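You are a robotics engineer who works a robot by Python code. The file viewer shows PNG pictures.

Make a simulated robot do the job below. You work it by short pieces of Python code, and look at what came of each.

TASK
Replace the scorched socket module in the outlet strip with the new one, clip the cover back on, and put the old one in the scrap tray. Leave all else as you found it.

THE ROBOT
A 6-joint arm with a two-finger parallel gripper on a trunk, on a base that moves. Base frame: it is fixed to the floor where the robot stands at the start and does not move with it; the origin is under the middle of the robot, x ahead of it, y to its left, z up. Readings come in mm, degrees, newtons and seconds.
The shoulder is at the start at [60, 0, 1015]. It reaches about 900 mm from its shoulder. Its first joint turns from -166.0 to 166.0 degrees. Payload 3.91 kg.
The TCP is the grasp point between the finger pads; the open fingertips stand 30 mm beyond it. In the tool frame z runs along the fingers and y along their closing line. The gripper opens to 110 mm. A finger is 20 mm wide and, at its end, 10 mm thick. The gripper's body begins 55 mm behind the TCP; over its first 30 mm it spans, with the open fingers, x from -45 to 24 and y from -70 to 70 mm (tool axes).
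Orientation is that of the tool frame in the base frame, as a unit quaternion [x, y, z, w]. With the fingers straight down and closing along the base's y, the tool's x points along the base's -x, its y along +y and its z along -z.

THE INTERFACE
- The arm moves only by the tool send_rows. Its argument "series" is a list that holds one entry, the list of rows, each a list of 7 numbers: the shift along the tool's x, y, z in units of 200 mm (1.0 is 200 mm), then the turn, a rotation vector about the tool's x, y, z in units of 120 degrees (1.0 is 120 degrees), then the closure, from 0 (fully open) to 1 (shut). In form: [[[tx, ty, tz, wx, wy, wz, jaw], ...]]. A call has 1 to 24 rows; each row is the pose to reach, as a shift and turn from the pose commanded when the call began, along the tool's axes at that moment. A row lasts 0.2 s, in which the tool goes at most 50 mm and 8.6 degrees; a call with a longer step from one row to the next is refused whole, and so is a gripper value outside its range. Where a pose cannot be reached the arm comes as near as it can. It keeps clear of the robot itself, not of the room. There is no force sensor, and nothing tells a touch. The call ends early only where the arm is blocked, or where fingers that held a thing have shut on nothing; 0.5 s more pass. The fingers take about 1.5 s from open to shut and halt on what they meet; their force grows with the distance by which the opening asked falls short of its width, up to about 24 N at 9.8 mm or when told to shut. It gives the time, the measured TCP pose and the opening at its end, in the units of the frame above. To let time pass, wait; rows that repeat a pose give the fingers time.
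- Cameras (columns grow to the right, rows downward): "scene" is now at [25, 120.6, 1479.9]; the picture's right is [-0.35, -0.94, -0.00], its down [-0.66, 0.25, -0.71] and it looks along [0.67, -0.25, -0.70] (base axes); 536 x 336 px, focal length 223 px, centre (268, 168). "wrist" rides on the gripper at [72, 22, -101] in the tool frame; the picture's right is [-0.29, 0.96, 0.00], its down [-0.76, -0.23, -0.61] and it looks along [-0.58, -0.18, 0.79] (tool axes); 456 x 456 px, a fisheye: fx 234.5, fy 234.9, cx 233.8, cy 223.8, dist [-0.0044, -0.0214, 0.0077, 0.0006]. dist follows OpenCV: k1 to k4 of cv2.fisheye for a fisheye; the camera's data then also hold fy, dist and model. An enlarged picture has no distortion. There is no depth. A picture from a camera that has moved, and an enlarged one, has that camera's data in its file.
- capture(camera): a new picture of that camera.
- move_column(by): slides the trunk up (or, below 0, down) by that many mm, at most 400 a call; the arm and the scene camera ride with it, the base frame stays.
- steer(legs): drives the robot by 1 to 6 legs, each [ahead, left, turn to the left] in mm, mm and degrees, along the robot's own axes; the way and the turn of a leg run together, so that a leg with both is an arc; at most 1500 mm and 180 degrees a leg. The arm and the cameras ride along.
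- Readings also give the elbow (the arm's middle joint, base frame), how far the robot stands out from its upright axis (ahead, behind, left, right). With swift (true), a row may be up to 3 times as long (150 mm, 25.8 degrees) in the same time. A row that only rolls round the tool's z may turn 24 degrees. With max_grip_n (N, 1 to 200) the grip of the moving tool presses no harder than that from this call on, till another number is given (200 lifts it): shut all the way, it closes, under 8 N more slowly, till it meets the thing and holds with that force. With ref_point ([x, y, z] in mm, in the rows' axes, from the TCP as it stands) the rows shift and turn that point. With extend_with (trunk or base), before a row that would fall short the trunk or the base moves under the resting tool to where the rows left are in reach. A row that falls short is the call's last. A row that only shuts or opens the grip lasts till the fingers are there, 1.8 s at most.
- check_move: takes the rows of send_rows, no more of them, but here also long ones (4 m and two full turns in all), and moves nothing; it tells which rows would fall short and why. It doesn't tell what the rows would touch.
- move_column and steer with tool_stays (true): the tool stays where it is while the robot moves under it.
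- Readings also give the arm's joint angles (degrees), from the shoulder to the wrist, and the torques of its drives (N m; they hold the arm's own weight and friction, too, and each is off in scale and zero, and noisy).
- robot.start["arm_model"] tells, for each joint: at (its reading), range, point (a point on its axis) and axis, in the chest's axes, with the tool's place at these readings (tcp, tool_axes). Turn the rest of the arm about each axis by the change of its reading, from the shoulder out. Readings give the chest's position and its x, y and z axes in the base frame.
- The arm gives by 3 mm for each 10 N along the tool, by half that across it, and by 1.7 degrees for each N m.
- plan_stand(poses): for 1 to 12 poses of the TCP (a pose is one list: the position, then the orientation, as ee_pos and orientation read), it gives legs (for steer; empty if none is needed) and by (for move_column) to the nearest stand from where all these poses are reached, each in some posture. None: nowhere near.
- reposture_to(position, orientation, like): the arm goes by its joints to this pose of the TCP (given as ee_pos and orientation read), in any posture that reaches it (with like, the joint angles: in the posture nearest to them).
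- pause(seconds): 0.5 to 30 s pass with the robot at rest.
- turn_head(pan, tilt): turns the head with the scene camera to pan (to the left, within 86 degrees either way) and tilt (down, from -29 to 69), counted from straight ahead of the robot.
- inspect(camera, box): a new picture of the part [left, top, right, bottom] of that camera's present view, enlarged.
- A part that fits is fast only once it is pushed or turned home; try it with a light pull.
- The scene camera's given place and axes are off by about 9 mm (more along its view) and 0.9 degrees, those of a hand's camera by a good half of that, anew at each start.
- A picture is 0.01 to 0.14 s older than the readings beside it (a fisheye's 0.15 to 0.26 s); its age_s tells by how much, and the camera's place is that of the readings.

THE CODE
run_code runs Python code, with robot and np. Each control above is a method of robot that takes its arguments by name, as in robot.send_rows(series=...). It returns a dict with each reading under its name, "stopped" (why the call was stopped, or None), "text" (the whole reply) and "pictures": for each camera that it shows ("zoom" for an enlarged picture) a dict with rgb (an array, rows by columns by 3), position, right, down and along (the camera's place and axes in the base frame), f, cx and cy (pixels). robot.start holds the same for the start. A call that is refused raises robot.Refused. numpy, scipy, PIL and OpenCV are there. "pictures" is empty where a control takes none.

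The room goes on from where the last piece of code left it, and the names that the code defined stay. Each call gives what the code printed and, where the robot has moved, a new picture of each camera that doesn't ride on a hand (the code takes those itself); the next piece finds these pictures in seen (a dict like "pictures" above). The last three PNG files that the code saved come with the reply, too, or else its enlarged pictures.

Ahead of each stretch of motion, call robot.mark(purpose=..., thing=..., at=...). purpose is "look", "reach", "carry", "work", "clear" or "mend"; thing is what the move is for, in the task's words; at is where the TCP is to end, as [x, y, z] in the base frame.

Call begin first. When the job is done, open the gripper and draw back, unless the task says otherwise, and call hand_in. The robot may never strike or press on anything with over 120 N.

Request:
begin()

```text
The code runs in /workdir/runs/start0.
time: 0.0
ee_pos: [196.6, -384.1, 1054.0]
orientation: [0.001, 1.0, 0.0, 0.0]
width: 109.9
joint angles: [70.5, 18.6, 0.0, 85.4, 0.0, 76.0, -70.5]
joint torques: [-0.85, -11.51, -0.05, -6.01, 0.08, 0.0, 0.12]
elbow: [89.3, -82.8, 1370.9]
trunk travel left (down, up): [-455.0, 135.0]
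robot x, y, heading: [-1.7, -1.3, 0.3]
stands out: [296.0, 296.0, 296.0, 453.0]
chest position: [0.1, -0.4, 1015.0]
chest axes: [[1.0, 0.0, 0.0], [0.0, 1.0, 0.0003], [0.0, -0.0003, 1.0]]
head pan, tilt: [-20.5, 44.7]
at 0 s; pictures: scene
```

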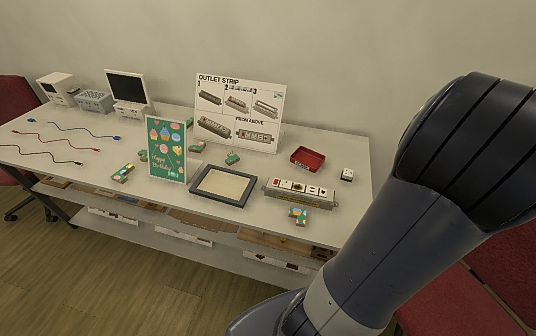

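```python
print({k:v for k,v in robot.start.items() if k not in('pictures','text')})
from PIL import Image
def sv(p,name,scale=1):
    im=Image.fromarray(p['rgb'])
    if scale!=1: im=im.resize((int(im.width*scale),int(im.height*scale)),Image.LANCZOS)
    im.save(name)
r=robot.inspect(camera='scene',box=[185,65,295,160]); card=r['pictures']['zoom']; sv(card,'card.png')
print({k:(v if k!='rgb' else v.shape) for k,v in card.items()})
r=robot.inspect(camera='scene',box=[255,160,345,230]); st=r['pictures']['zoom']; sv(st,'strip.png')
r=robot.inspect(camera='scene',box=[280,135,370,195]); tr=r['pictures']['zoom']; sv(tr,'tray.png')
print(r['text'])
```

```text
{'stopped': None, 'time': 0.0, 'ee_pos': [196.6, -384.1, 1054.0], 'orientation': [0.001, 1.0, 0.0, 0.0], 'width': 109.9, 'joint angles': [70.5, 18.6, 0.0, 85.4, 0.0, 76.0, -70.5], 'joint torques': [-0.85, -11.51, -0.05, -6.01, 0.08, 0.0, 0.12], 'elbow': [89.3, -82.8, 1370.9], 'trunk travel left (down, up)': [-455.0, 135.0], 'robot x, y, heading': [-1.7, -1.3, 0.3], 'stands out': [296.0, 296.0, 296.0, 453.0], 'chest position': [0.1, -0.4, 1015.0], 'chest axes': [[1.0, 0.0, 0.0], [0.0, 1.0, 0.0003], [0.0, -0.0003, 1.0]], 'head pan, tilt': [-20.5, 44.7], 'arm_model': {'at': [70.46, 18.61, 0.0, 85.4, 0.0, 75.99, -70.46], 'range': [[-164.0, 164.0], [-84.0, 118.0], [0.0, 0.0], [2.0, 152.0], [-164.0, 164.0], [-115.0, 115.0], [-172.0, 172.0]], 'point': [[60.0, 0.3, -165.5], [60.0, 0.3, 0.2], [71.7, -32.5, 103.7], [89.4, -82.2, 354.7], [121.8, -173.7, 299.6], [196.0, -382.6, 244.4], [196.0, -382.7, 174.4]], 'axis': [[0.0, -0.0003, -1.0], [0.9424, 0.3345, -0.0001], [0.0, 0.0, 0.0], [0.9424, 0.3345, -0.0001], [0.3245, -0.9145, -0.2418], [0.9424, 0.3345, -0.0001], [0.0, -0.0003, -1.0]], 'slides': [False, False, False, False, False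, False, False], 'tcp': [196.0, -382.7, 39.4], 'tool_axes': [[-1.0, 0.0, 0.0], [0.0, 1.0, -0.0003], [0.0, -0.0003, -1.0]]}}
{'position': array([  25. ,  120.6, 1479.9]), 'right': array([-3.500e-01, -9.367e-01, -3.000e-04]), 'down': array([-0.6586,  0.2463, -0.711 ]), 'along': array([ 0.6661, -0.2487, -0.7031]), 'f': 789.4, 'cx': 367.0, 'cy': 364.3, 'age_s': 0.12, 'rgb': (336, 536, 3)}
5.60 times; it has an f, cx and cy of its own
at 0 s; pictures: card.png, strip.png, tray.png
```

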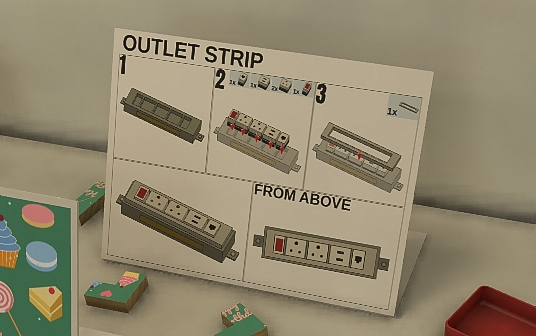

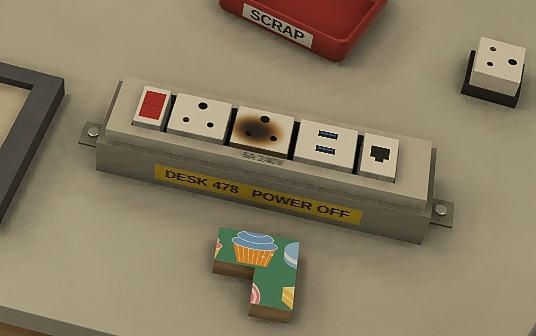

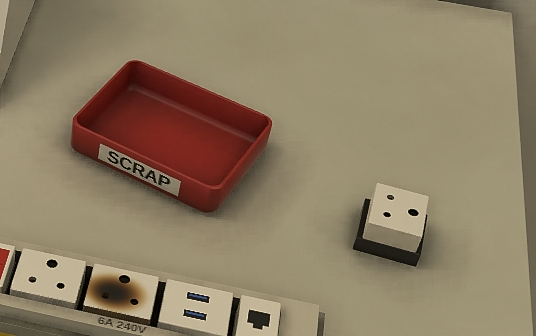

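```python
def zoom(cam,box,name=None,scale=2):
    r=robot.inspect(camera=cam,box=box); p=r['pictures']['zoom']
    if name: sv(p,name,scale)
    return p
a=zoom('scene',[220,78,285,122],'a.png')
b=zoom('scene',[192,85,257,145],'b.png')
c=zoom('scene',[260,168,340,218],'c.png')
```

```text
at 0 s; pictures: a.png, b.png, c.png
```

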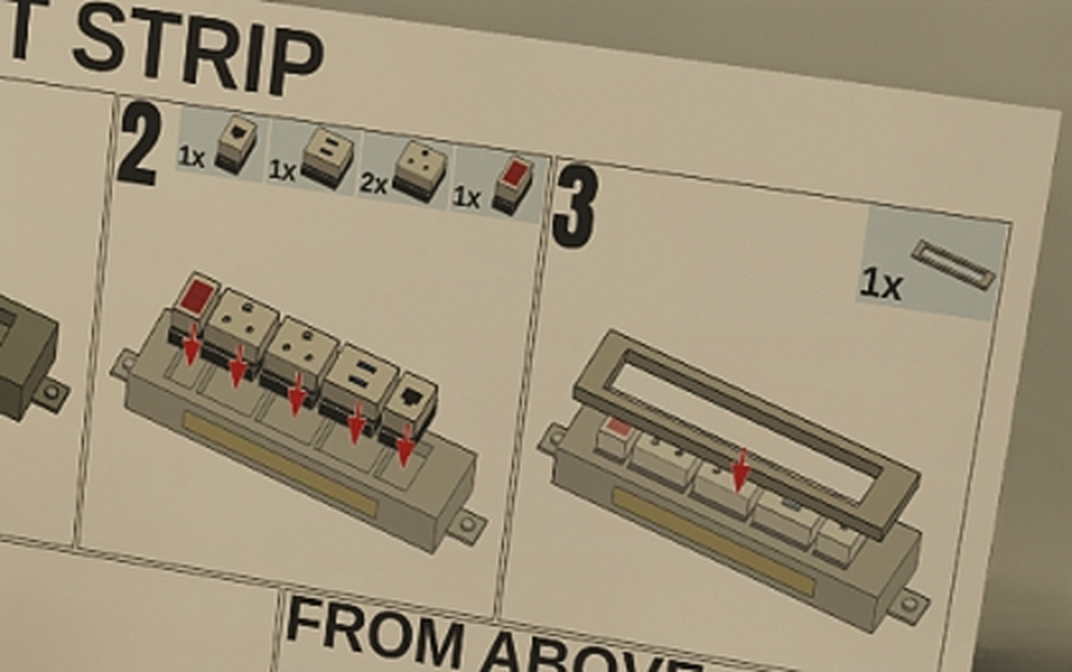

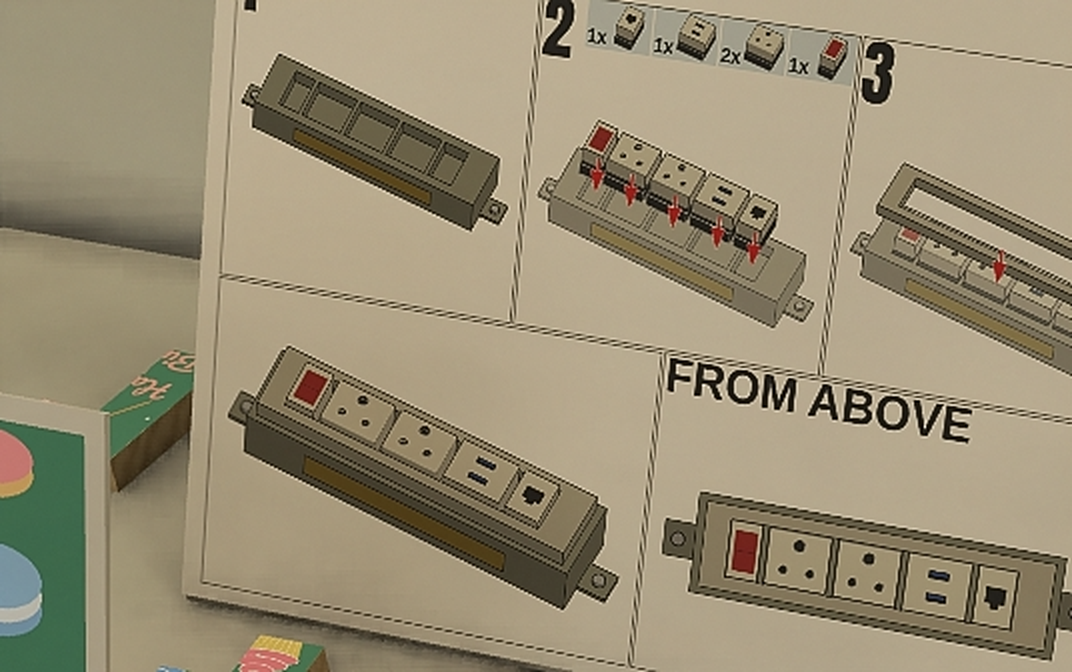

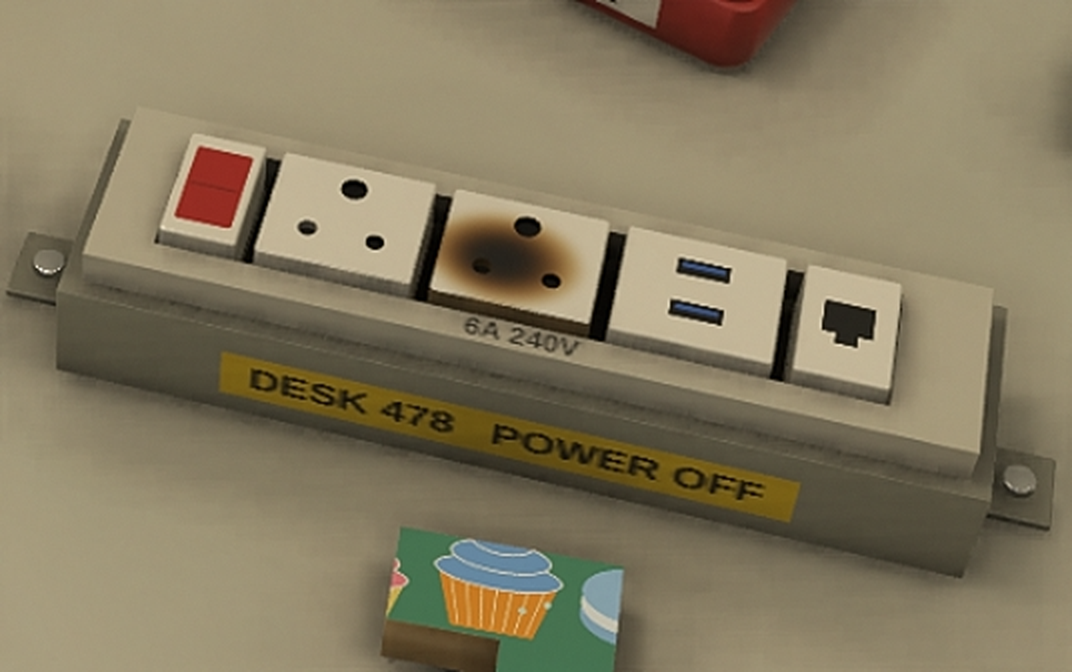

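```python
r=robot.capture(camera='wrist'); w0=r['pictures']['wrist']; sv(w0,'w0.png',2)
print({k:(v if k!='rgb' else v.shape) for k,v in w0.items()})
s0=robot.capture(camera='scene')['pictures']['scene']; sv(s0,'s0.png',2.5)
print({k:(v if k!='rgb' else v.shape) for k,v in s0.items()})
d=zoom('scene',[320,155,380,195],'d.png')
```

```text
{'position': array([ 121.9, -361.1, 1152.6]), 'right': array([2.911e-01, 9.567e-01, 8.000e-04]), 'down': array([ 0.7596, -0.2317,  0.6078]), 'along': array([ 0.5816, -0.1763, -0.7941]), 'f': 234.5, 'cx': 233.8, 'cy': 223.8, 'fy': 234.9, 'dist': array([-0.0044, -0.0214,  0.0077,  0.0006]), 'model': 'fisheye', 'age_s': 0.232, 'rgb': (456, 456, 3)}
{'position': array([  25. ,  120.6, 1479.9]), 'right': array([-3.500e-01, -9.367e-01, -3.000e-04]), 'down': array([-0.6586,  0.2463, -0.711 ]), 'along': array([ 0.6661, -0.2487, -0.7031]), 'f': 223.2, 'cx': 268.0, 'cy': 168.0, 'age_s': 0.12, 'rgb': (336, 536, 3)}
at 0 s; pictures: w0.png, s0.png, d.png
```

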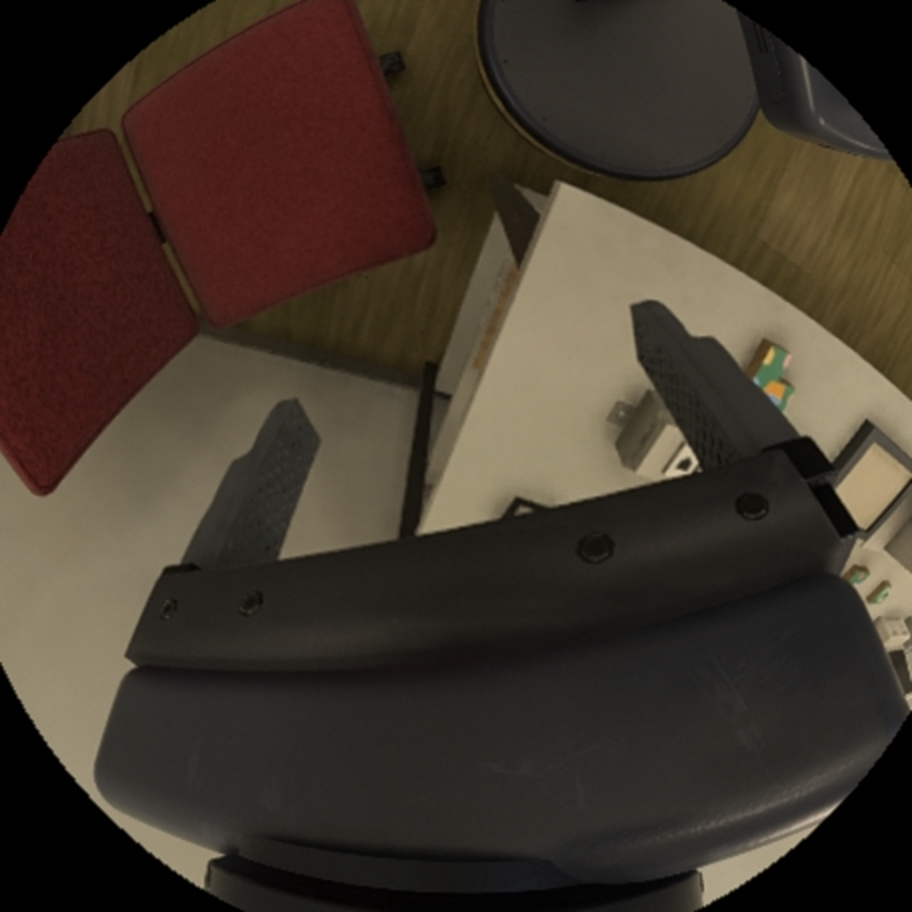

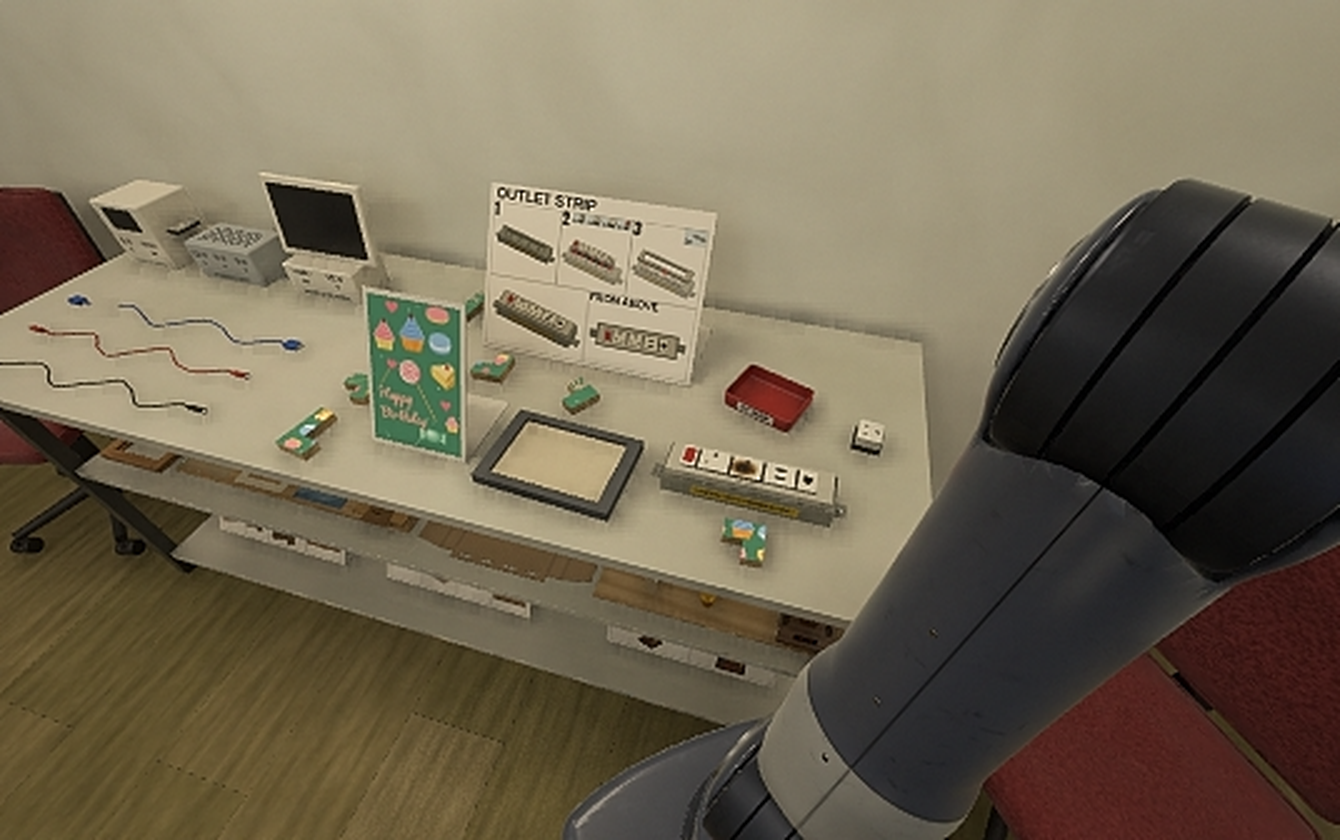

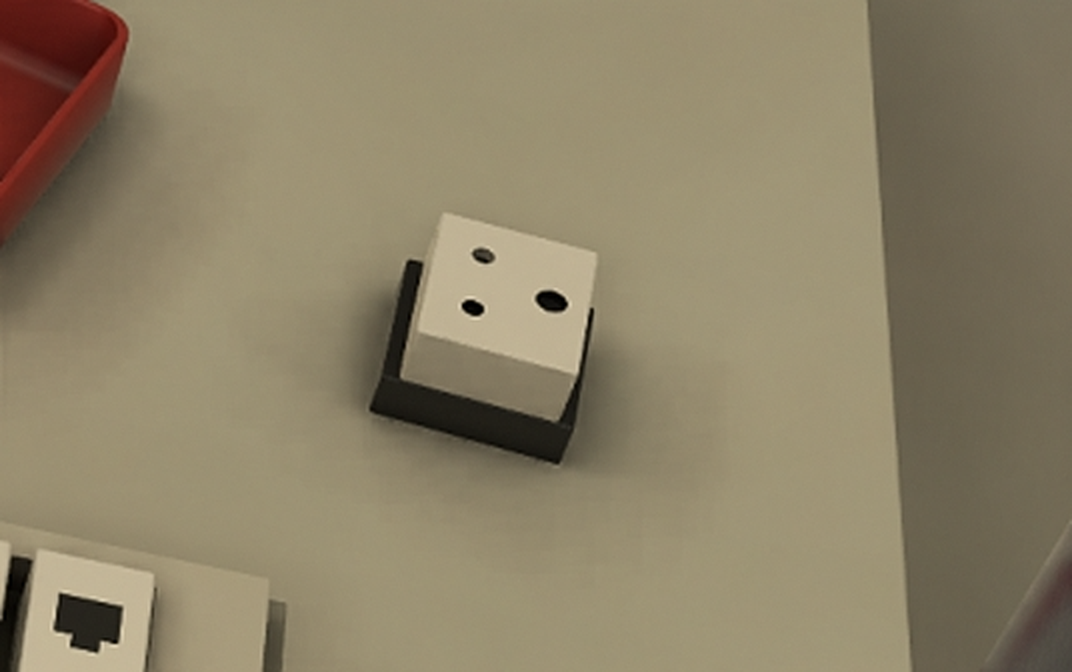

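```python
wz=zoom('wrist',[295,180,365,250],'wz.png')
print({k:(v if k!='rgb' else v.shape) for k,v in wz.items()})
wz2=zoom('wrist',[350,155,420,225],'wz2.png')
e=zoom('scene',[280,182,350,230],'e.png')
```

```text
{'position': array([ 121.9, -361.1, 1152.6]), 'right': array([2.911e-01, 9.567e-01, 8.000e-04]), 'down': array([ 0.7596, -0.2317,  0.6078]), 'along': array([ 0.5816, -0.1763, -0.7941]), 'f': 1231.7, 'cx': -329.7, 'cy': 281.3, 'age_s': 0.232, 'rgb': (456, 456, 3)}
at 0 s; pictures: wz.png, wz2.png, e.png
```

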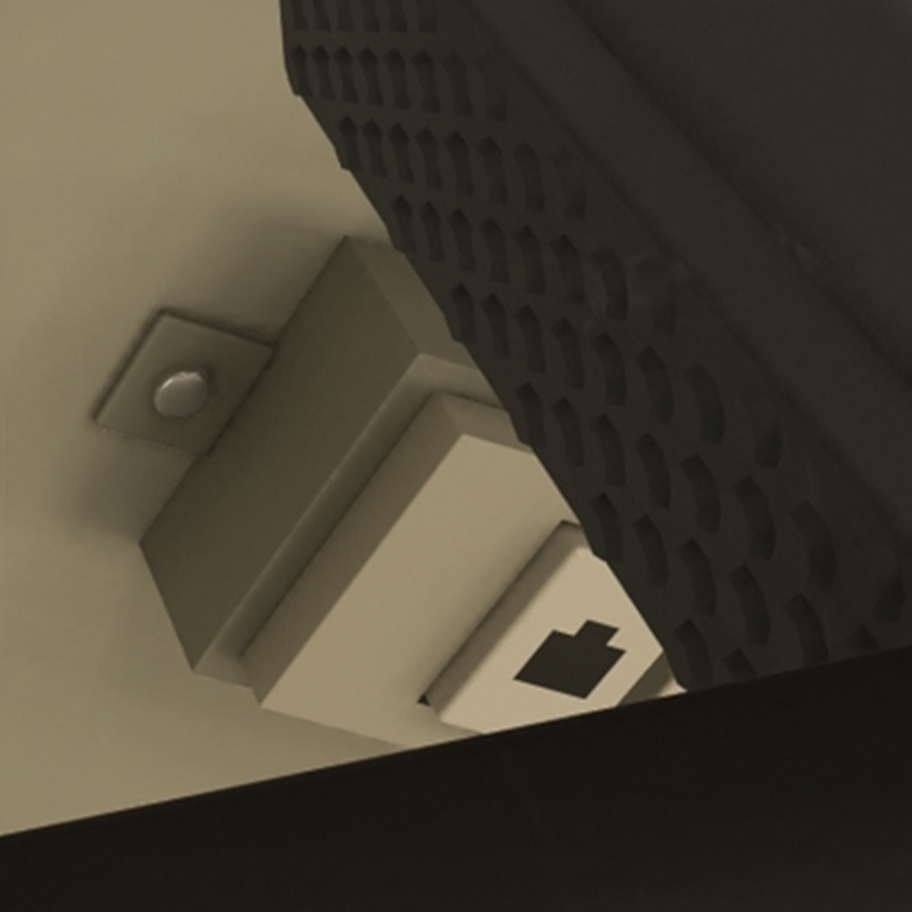

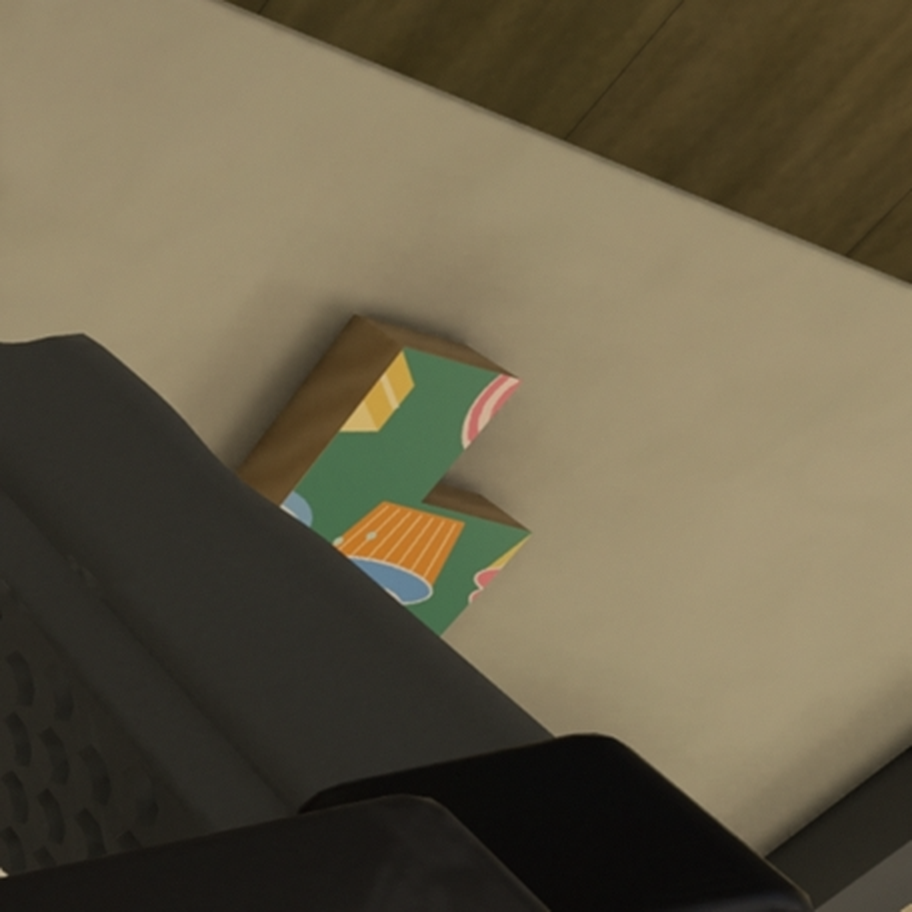

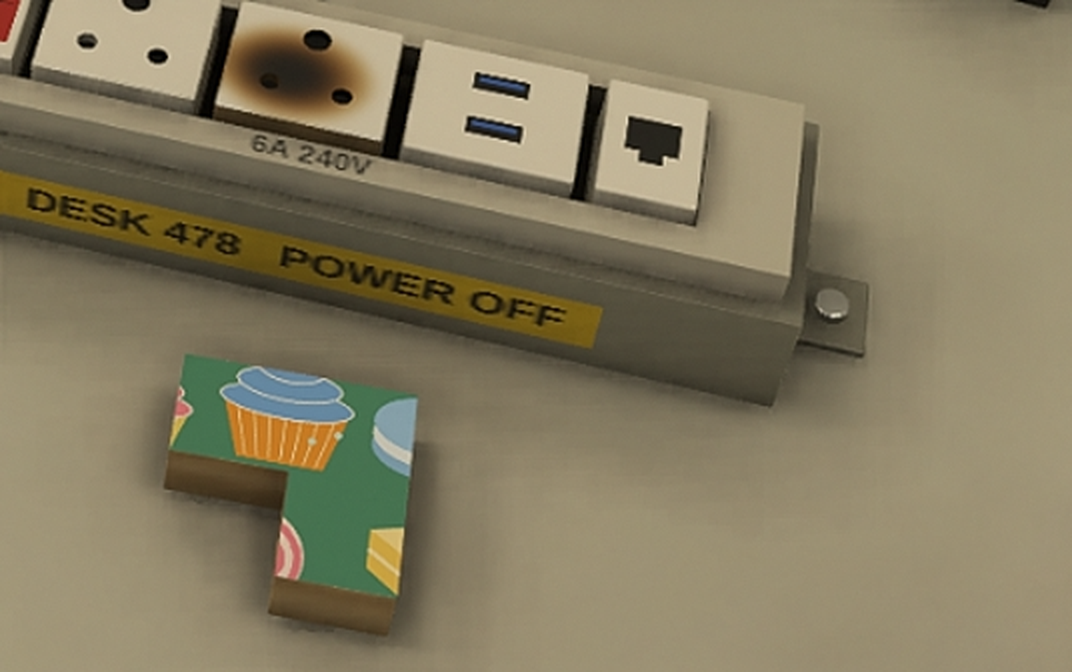

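```python
import cv2
def ray(p,u,v,s=1):
    # u,v in picture scaled by s (pixel edges convention)
    u=u/s; v=v/s
    if p.get('model')=='fisheye':
        x=(u-p['cx'])/p['f']; y=(v-p['cy'])/p['fy']; rd=np.hypot(x,y); th=rd; k=p['dist']
        for _ in range(20): th=rd/(1+k[0]*th**2+k[1]*th**4+k[2]*th**6+k[3]*th**8)
        d=np.array([np.sin(th)*x/rd,np.sin(th)*y/rd,np.cos(th)])
    else: d=np.array([(u-p['cx'])/p['f'],(v-p['cy'])/p['f'],1])
    D=d[0]*np.array(p['right'])+d[1]*np.array(p['down'])+d[2]*np.array(p['along'])
    return np.array(p['position'],float),D/np.linalg.norm(D)
def tri(*rs):
    A=np.zeros((3,3));b=np.zeros(3)
    for o,d in rs:
        M=np.eye(3)-np.outer(d,d);A+=M;b+=M@o
    X=np.linalg.solve(A,b)
    return X,[round(float(np.linalg.norm(np.cross(X-o,d))),1) for o,d in rs]
def onz(r,z):
    o,d=r; return o+d*(z-o[2])/d[2]
np.set_printoptions(precision=1,suppress=True)
pairs={'screw':((181,394),(832,303)),'body bot near':((347,237),(772,405)),'body top near':((419,353),(801,323)),'cover bot near':((441,392),(784,299)),'cover top near':((462,434),(790,275)),'cover top far':((262,707),(804,104)),'body top far':((194,669),(819,125)),'mod top far':((441,720),(709,99))}
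for k,(A,B) in pairs.items(): print(k,*tri(ray(wz,*A,2),ray(e,*B,2)))
for k,(A,B) in {'pz top':((404,349),(397,597)),'pz bot':((355,316),(388,635)),'pz top2':((520,379),(275,577)),'pz top3':((531,532),(168,450))}.items(): print(k,*tri(ray(wz2,*A,2),ray(e,*B,2)))
```

```text
screw [ 398.2 -290.8  796. ] [6.3, 6.3]
body bot near [ 376.9 -260.3  792.8] [6.7, 6.7]
body top near [ 377.4 -260.5  828. ] [6.6, 6.6]
cover bot near [ 383.5 -258.5  831.3] [6.6, 6.6]
cover top near [ 384.7 -258.6  840.5] [6.2, 6.2]
cover top far [ 432.7 -292.5  839.9] [5.7, 5.7]
body top far [ 432.8 -300.4  827.3] [5.9, 5.9]
mod top far [ 438.2 -265.7  846.5] [5.9, 5.9]
pz top [ 348.9 -134.8  813.7] [7.6, 7.6]
pz bot [ 348.8 -134.7  796.2] [7.8, 7.8]
pz top2 [ 364.  -109.6  813.6] [7.8, 7.8]
pz top3 [405.9 -99.8 813.8] [7.8, 7.8]
at 0 s; pictures: none, as the robot has not moved
```

```python
def P(p,u,v,z,s=2): return onz(ray(p,u,v,s),z)
cov=[P(c,*q,840) for q in [(138,107),(993,288),(979,453),(83,253)]]
print('cover',cov, np.linalg.norm(cov[0]-cov[1]),np.linalg.norm(cov[1]-cov[2]),np.mean(cov,0))
dv=cov[1]-cov[0]; print(np.degrees(np.arctan2(dv[1],dv[0])));dv=cov[2]-cov[3]; print(np.degrees(np.arctan2(dv[1],dv[0])))
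old=[P(c,*q,846.5) for q in [(456,189),(610,221),(590,325),(429,288)]]
print('old',old,np.linalg.norm(old[0]-old[1]),np.linalg.norm(old[1]-old[2]),np.mean(old,0))
for zz in (825,830):
  new=[P(d,*q,zz) for q in [(443,212),(597,253),(577,374),(418,331)]]
  print('new',new,np.linalg.norm(new[0]-new[1]),np.linalg.norm(new[1]-new[2]),np.mean(new,0))
dv=new[1]-new[0]; print(np.degrees(np.arctan2(dv[1],dv[0])))
print('newbase',P(d,370,410,793),P(d,559,464,793))
print('tray',[P(tr,*q,820,1) for q in [(135,60),(273,118),(215,188),(72,120)]])
print('table',[P(s0,*q,793,2.5) for q in [(921,343),(931,490),(850,617),(0,402),(500,530)]])
print('table w',P(w0,556,182,793),P(w0,420,530,793),P(w0,900,392,793))
print('frame',[P(s0,*q,805,2.5) for q in [(523,410),(644,441),(608,516),(472,476)]])
print('card',[P(s0,*q,793,2.5) for q in [(484,344),(691,385),(712,325)]])
print('pz',[P(e,*q,813) for q in [(186,354),(417,399),(397,597),(168,450)]])
print('pz2',P(s0,581,397,805,2.5))
```

```text
cover [array([586.6, -98.7, 840. ]), array([ 439.1, -296.2,  840. ]), array([ 391.7, -261.9,  840. ]), array([539.5, -64.2, 840. ])] 246.48801008482798 58.56577801296695 [ 489.2 -180.3  840. ]
-126.74312605711935
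-126.78180990586452
old [array([ 519.5, -169.5,  846.5]), array([ 493.5, -204.8,  846.5]), array([ 462. , -182.4,  846.5]), array([ 489.1, -147. ,  846.5])] 43.85196456929035 38.65739811411199 [ 491.  -175.9  846.5]
new [array([ 535.6, -411.2,  825. ]), array([ 510.1, -438.4,  825. ]), array([ 477.6, -409.3,  825. ]), array([ 502.9, -381.9,  825. ])] 37.27442191178342 43.61736090180917 [ 506.5 -410.2  825. ]
new [array([ 531.7, -407.1,  830. ]), array([ 506.4, -434.1,  830. ]), array([ 474.1, -405.3,  830. ]), array([ 499.3, -378.1,  830. ])] 36.98984089245386 43.284353107475596 [ 502.9 -406.1  830. ]
-133.18678687177845
newbase [ 507.4 -379.8  793. ] [ 475.9 -413.   793. ]
tray [array([ 734.6, -310.4,  820. ]), array([ 630.7, -380.2,  820. ]), array([ 577.1, -298.4,  820. ]), array([ 684.4, -229.8,  820. ])]
table [array([ 705.6, -678.6,  793. ]), array([ 388.9, -448. ,  793. ]), array([ 255.8, -213.3,  793. ]), array([1144.2,  997.7,  793. ]), array([548.7, 190. , 793. ])]
table w [ 168.3 -306.6  793. ] [ 481.9 -526.7  793. ] [460.2 108.1 793. ]
frame [array([777.9, 114.4, 805. ]), array([633.1, -60.4, 805. ]), array([508.8,  37. , 805. ]), array([656.2, 215.1, 805. ])]
card [array([1013.7,  154.6,  793. ]), array([ 749.2, -191.7,  793. ]), array([ 912.3, -305.6,  793. ])]
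pz [array([ 440.2, -119.1,  813. ]), array([ 407. , -168.4,  813. ]), array([ 357.7, -137.4,  813. ]), array([ 415.2, -102.8,  813. ])]
pz2 [775.4  11.  805. ]
at 0 s; pictures: none, as the robot has not moved
```

```python
fL=zoom('wrist',[105,190,175,260],'fL.png')
fR=zoom('wrist',[300,140,370,210],'fR.png')
fA=zoom('wrist',[70,60,430,420],'fA.png')
from scipy.spatial.transform import Rotation as Rot
def proj(p,X,s=1):
    d=np.asarray(X,float)-p['position']; q=np.stack([d@p['right'],d@p['down'],d@p['along']],-1)
    if p.get('model')=='fisheye':
        rr=np.hypot(q[...,0],q[...,1]); th=np.arctan2(rr,q[...,2]); k=p['dist']; rd=th*(1+k[0]*th**2+k[1]*th**4+k[2]*th**6+k[3]*th**8)
        return s*np.stack([p['f']*rd*q[...,0]/rr+p['cx'],p['fy']*rd*q[...,1]/rr+p['cy']],-1)
    return s*np.stack([p['f']*q[...,0]/q[...,2]+p['cx'],p['f']*q[...,1]/q[...,2]+p['cy']],-1)
R0=Rot.from_quat(robot.start['orientation']); p0=np.array(robot.start['ee_pos'])
for x in (-10,-5,0,5,10):
    print(x,proj(fL,p0+R0.apply([x,-55,30]),2),proj(fR,p0+R0.apply([x,55,30]),2))
r=robot.capture(camera='wrist'); print(r.keys(), r['text'])
```

```text
-10 [792.7 504.7] [196.6 678.6]
-5 [756.7 447.1] [191.2 612.3]
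0 [719.4 387.4] [185.5 543.2]
5 [680.7 325.5] [179.6 471.2]
10 [640.6 261.3] [173.5 396.1]
dict_keys(['stopped', 'text', 'taken', 'pictures']) taken
at 0 s; pictures: fL.png, fR.png, fA.png
```

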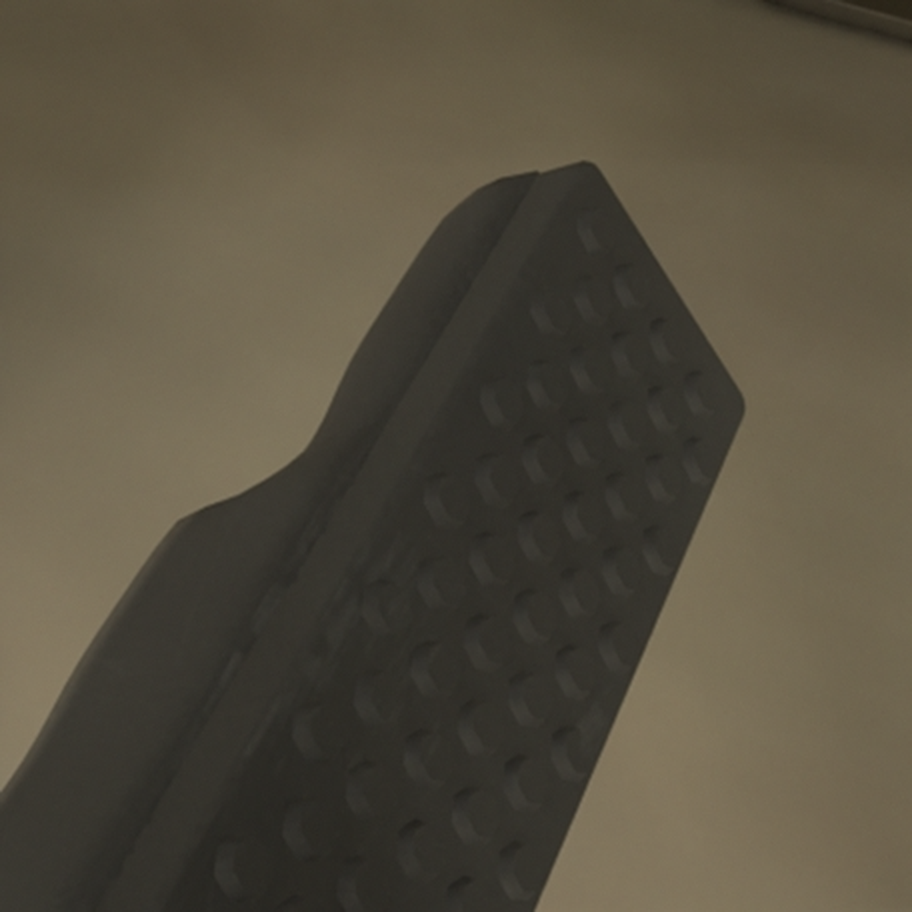

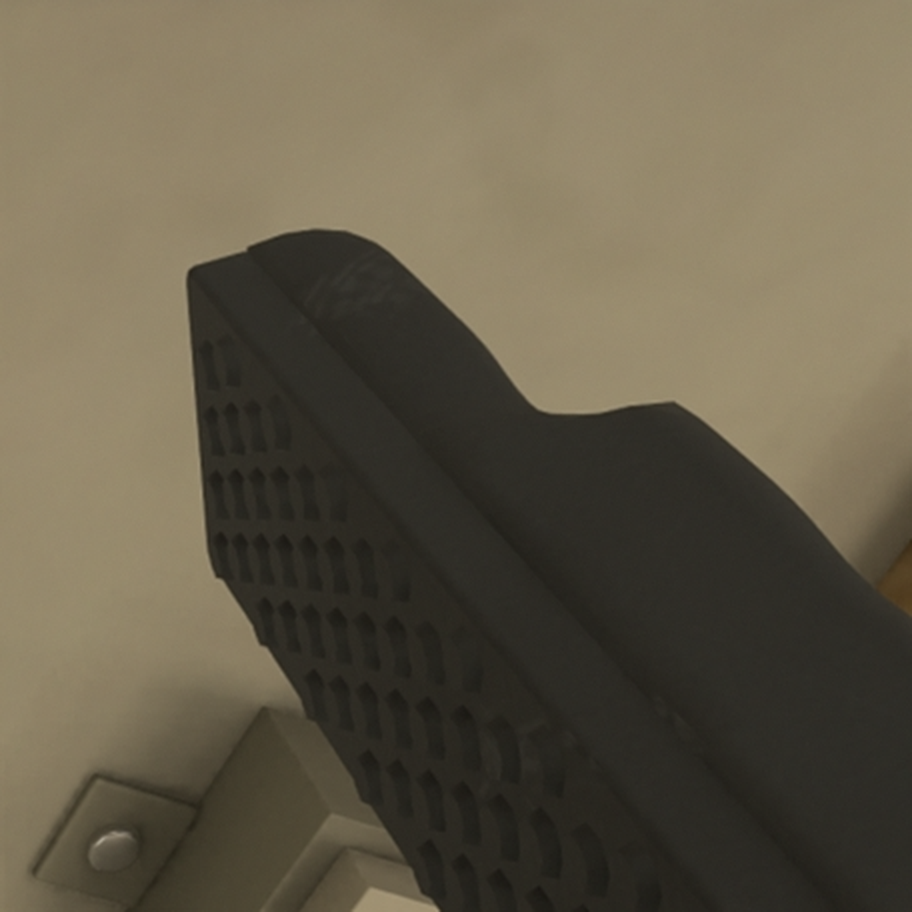

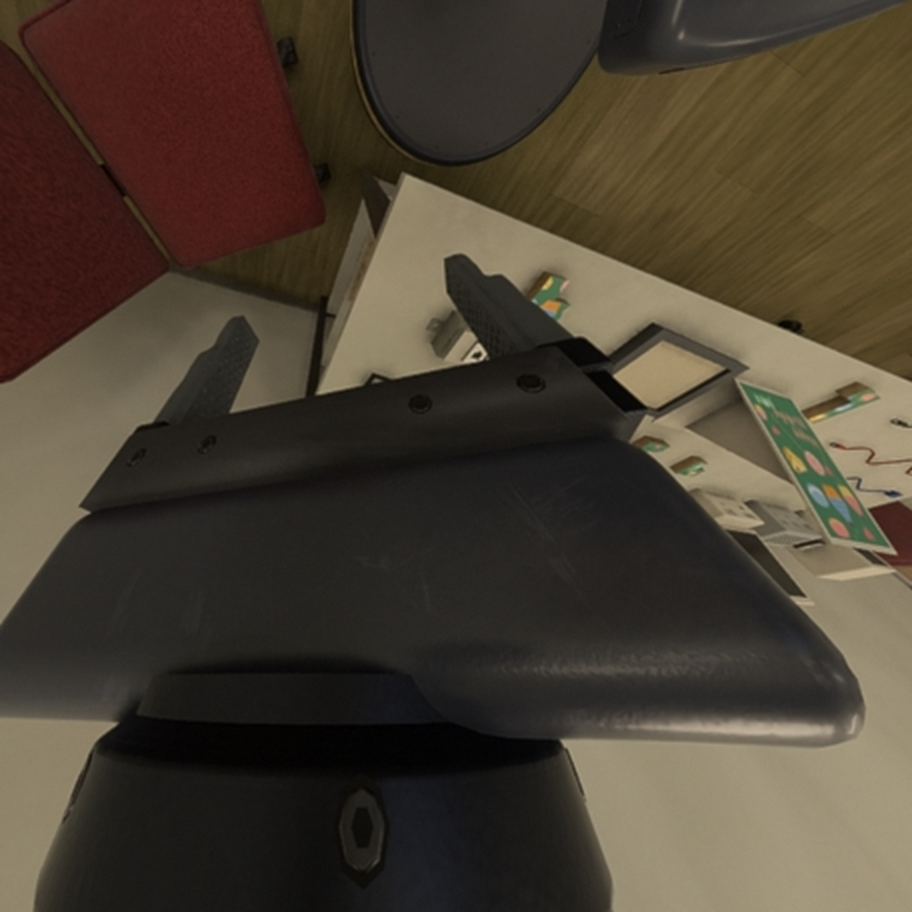

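```python
Rdown=Rot.from_quat([0,1,0,0])
def Ry(psi): return Rot.from_euler('z',psi,degrees=True)*Rdown
cmd={'p':np.array([196.3,-383.5,1054.2]),'R':Rdown,'w':110.}
log=[]
def mkrows(poses):
    rows=[]
    for p,R,w in poses:
        t=cmd['R'].inv().apply(np.asarray(p)-cmd['p'])/200
        rv=np.degrees((cmd['R'].inv()*R).as_rotvec())/120
        rows.append([*map(float,t),*map(float,rv),float(np.clip(1-w/110,0,1))])
    return rows
def send(poses,**kw):
    global last
    r=robot.send_rows(series=[mkrows(poses)],**kw); last=r
    cmd['p'],cmd['R'],cmd['w']=np.array(poses[-1][0],float),poses[-1][1],poses[-1][2]
    Rm=Rot.from_quat(r['orientation'])
    print('t',r['time'],'stopped',r['stopped'],'pos',r['ee_pos'],'err',np.array(r['ee_pos'])-cmd['p'],'roterr',np.round(np.degrees((Rm*cmd['R'].inv()).as_rotvec()),2).tolist(),'w',r['width'])
    print('  q',r['joint angles'],'tau',r['joint torques'],'chest',r['chest position'])
    log.append((dict(cmd),{k:v for k,v in r.items() if k!='pictures'}))
    return r
def path(ctrl,R1=None,w1=None,step=40,astep=7,rspan=(0,1),wspan=(0,1),n=None,rad=40):
    # polyline from the commanded pose through ctrl, with rounded corners and eased ends
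    pts=[cmd['p']]+[np.array(q,float) for q in ctrl]
    dense=[pts[0]]
    for i in range(1,len(pts)-1):
        A,B,C=pts[i-1:i+2]; la,lc=np.linalg.norm(A-B),np.linalg.norm(C-B)
        ra=min(rad,la*0.5); rc=min(rad,lc*0.5)
        a_=B+(A-B)/la*ra; c_=B+(C-B)/lc*rc
        for t in np.linspace(0,1,20): dense.append((1-t)**2*a_+2*t*(1-t)*B+t*t*c_)
    dense.append(pts[-1]); dense=np.array(dense)
    s=np.r_[0,np.cumsum(np.linalg.norm(np.diff(dense,axis=0),axis=1)+1e-9)]; L=s[-1]
    R1=cmd['R'] if R1 is None else R1; w1=cmd['w'] if w1 is None else w1
    rv=(R1*cmd['R'].inv()).as_rotvec()
    def build(n):
        v=np.minimum(np.minimum(np.arange(1,n+1)/2.5,np.arange(n,0,-1)/3.0),1); f=np.cumsum(v)/v.sum()
        out=[]
        for x in f:
            p=np.array([np.interp(x*L,s,dense[:,k]) for k in range(3)])
            xr=np.clip((x-rspan[0])/(rspan[1]-rspan[0]),0,1); xw=np.clip((x-wspan[0])/(wspan[1]-wspan[0]),0,1)
            out.append((p,Rot.from_rotvec(rv*xr)*cmd['R'],cmd['w']+(w1-cmd['w'])*xw))
        return out
    if n: return build(n)
    for n in range(1,25):
        o=build(n); pp=[(cmd['p'],cmd['R'],0)]+o
        if all(np.linalg.norm(pp[i+1][0]-pp[i][0])<=step and np.degrees((pp[i+1][1]*pp[i][1].inv()).magnitude())<=astep for i in range(n)): return o
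    return o
views={}
def snap(name,cam='wrist',scale=2):
    p=robot.capture(camera=cam)['pictures'][cam]; views[name]=p; p['k']=len(log); sv(p,name+'.png',scale); return p
def zm(name,box,cam='wrist',scale=2):
    p=zoom(cam,box,name+'.png',scale); views[name]=p; p['k']=len(log); return p
for nm,p in dict(w0=w0,wz=wz,wz2=wz2,fL=fL,fR=fR).items(): p['k']=0; views[nm]=p
chk=[([380,-255,1000],Ry(30),90),([487,-178,860],Ry(53.3),80),([580,-222,825],Ry(53.3),80),([657,-305,850],Ry(53.3),80),([503,-406,842],Ry(-43),80),([487,-178,860],Ry(53.3),80)]
print(robot.check_move(series=[mkrows(chk)])['text'])
robot.mark(purpose='reach',thing='cover of the outlet strip',at=[487,-178,861])
r=send(path([[385,-250,995]],Ry(30),92))
print(r['text'], r['pictures'].keys())
snap('w1');
```

```text
every row is in reach
t 2.7 stopped None pos [385.2, -250.4, 996.7] err [ 0.2 -0.4  1.7] roterr [0.11, 0.03, 0.02] w 92.0
  q [37.8, 22.8, 0.0, 90.6, 0.2, 66.5, -67.8] tau [-0.64, -12.82, 0.41, -5.0, 0.11, 0.06, 0.09] chest [0.5, -0.2, 1015.0]
time: 2.7
ee_pos: [385.2, -250.4, 996.7]
orientation: [-0.259, 0.966, 0.001, 0.0]
width: 92.0
joint angles: [37.8, 22.8, 0.0, 90.6, 0.2, 66.5, -67.8]
joint torques: [-0.64, -12.82, 0.41, -5.0, 0.11, 0.06, 0.09]
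elbow: [148.4, -69.8, 1362.0]
joints allow a turn about the tool's z of: [240.0, -100.0]
trunk travel left (down, up): [-455.0, 135.0]
robot x, y, heading: [-1.7, -1.3, 0.3]
stands out: [439.0, 296.0, 296.0, 311.0]
chest position: [0.5, -0.2, 1015.0]
chest axes: [[1.0, 0.0, -0.0004], [0.0, 1.0, 0.0001], [0.0004, -0.0001, 1.0]]
head pan, tilt: [-20.5, 44.7] dict_keys([])
at 3 s; pictures: scene, w1.png
```

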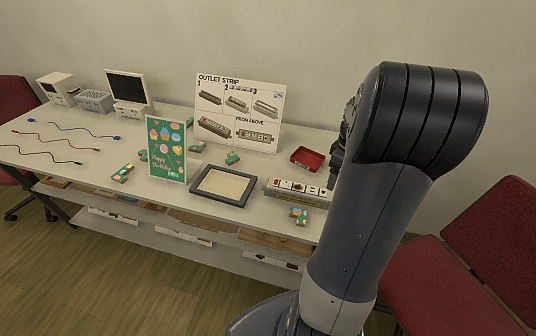

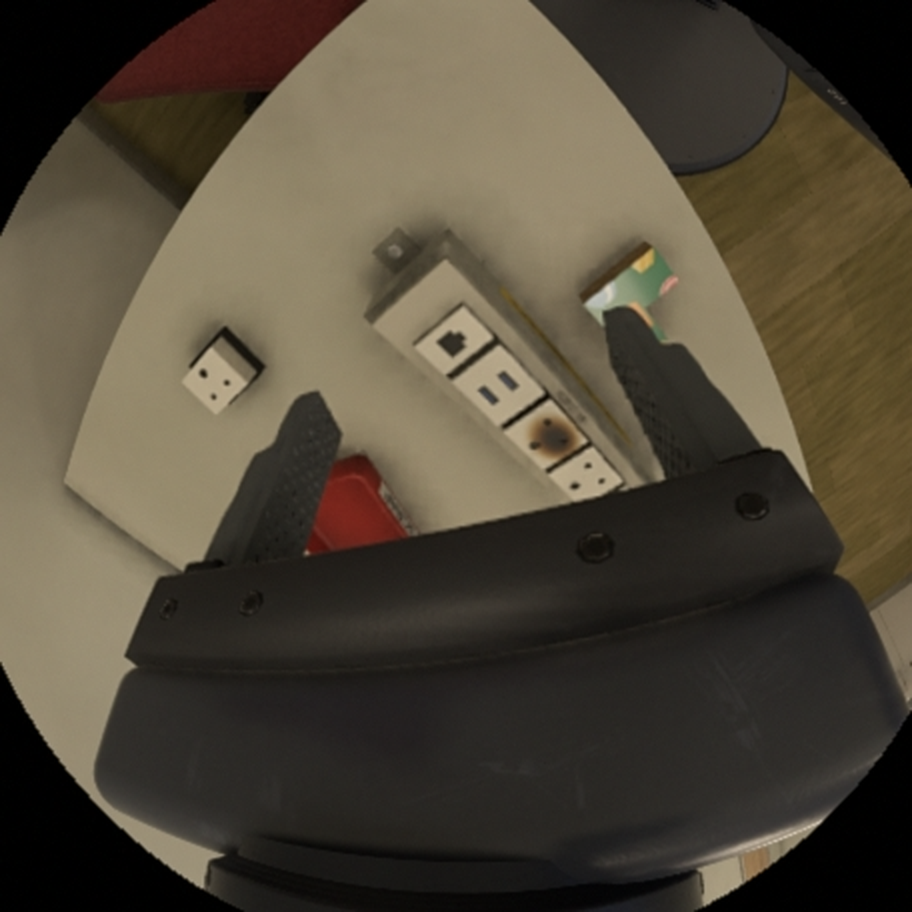

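```python
zm('w1a',[178,105,278,205]); zm('w1b',[225,165,320,260]); zm('w1c',[78,152,144,218]);
```

```text
at 3 s; pictures: w1a.png, w1b.png, w1c.png
```

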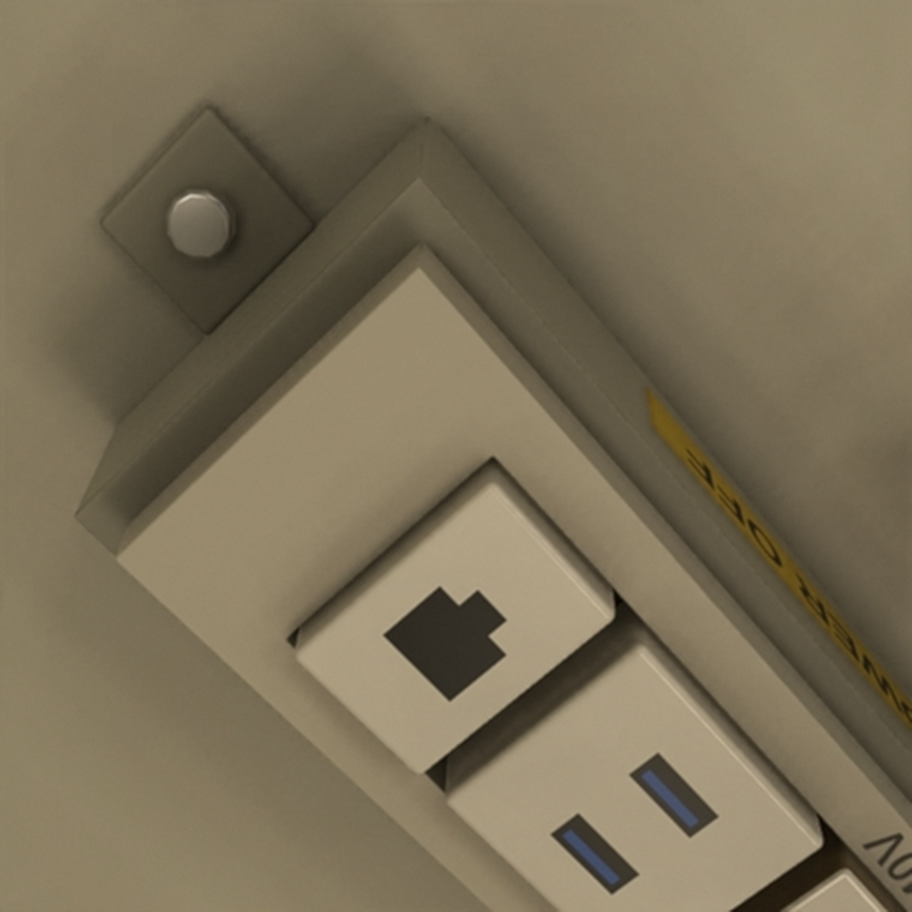

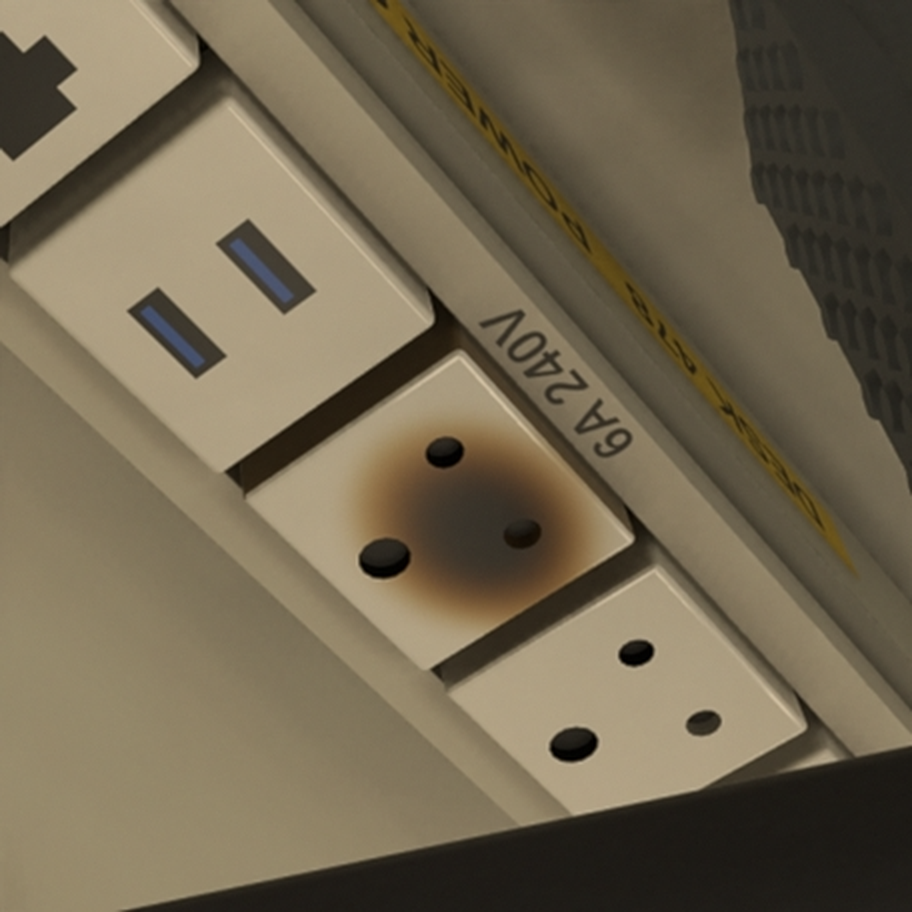

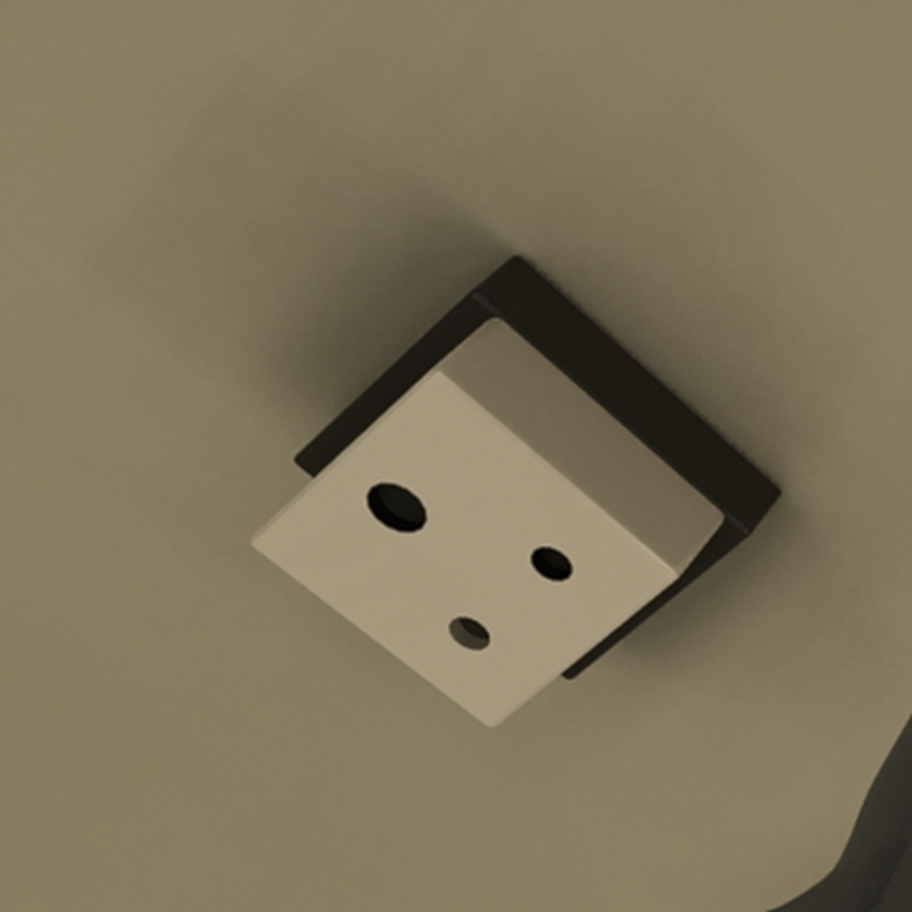

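```python
zm('w1L',[125,180,195,250]); zm('w1R',[280,115,350,185]);
for n in ('w0','w1'):
    p=views[n]; rd=robot.start if p['k']==0 else log[p['k']-1][1]
    R=Rot.from_quat(rd['orientation']); print(R.inv().apply(p['position']-rd['ee_pos']), np.round(R.inv().apply(np.array([p['right'],p['down'],p['along']])),4).tolist())
```

```text
[ 74.7  22.9 -98.6] [[-0.2892, 0.9573, -0.0008], [-0.7601, -0.2302, -0.6078], [-0.582, -0.1751, 0.7941]]
[ 74.2  23.6 -98.8] [[-0.2915, 0.9566, 0.0005], [-0.7584, -0.2308, -0.6094], [-0.5828, -0.178, 0.7928]]
at 3 s; pictures: w1L.png, w1R.png
```

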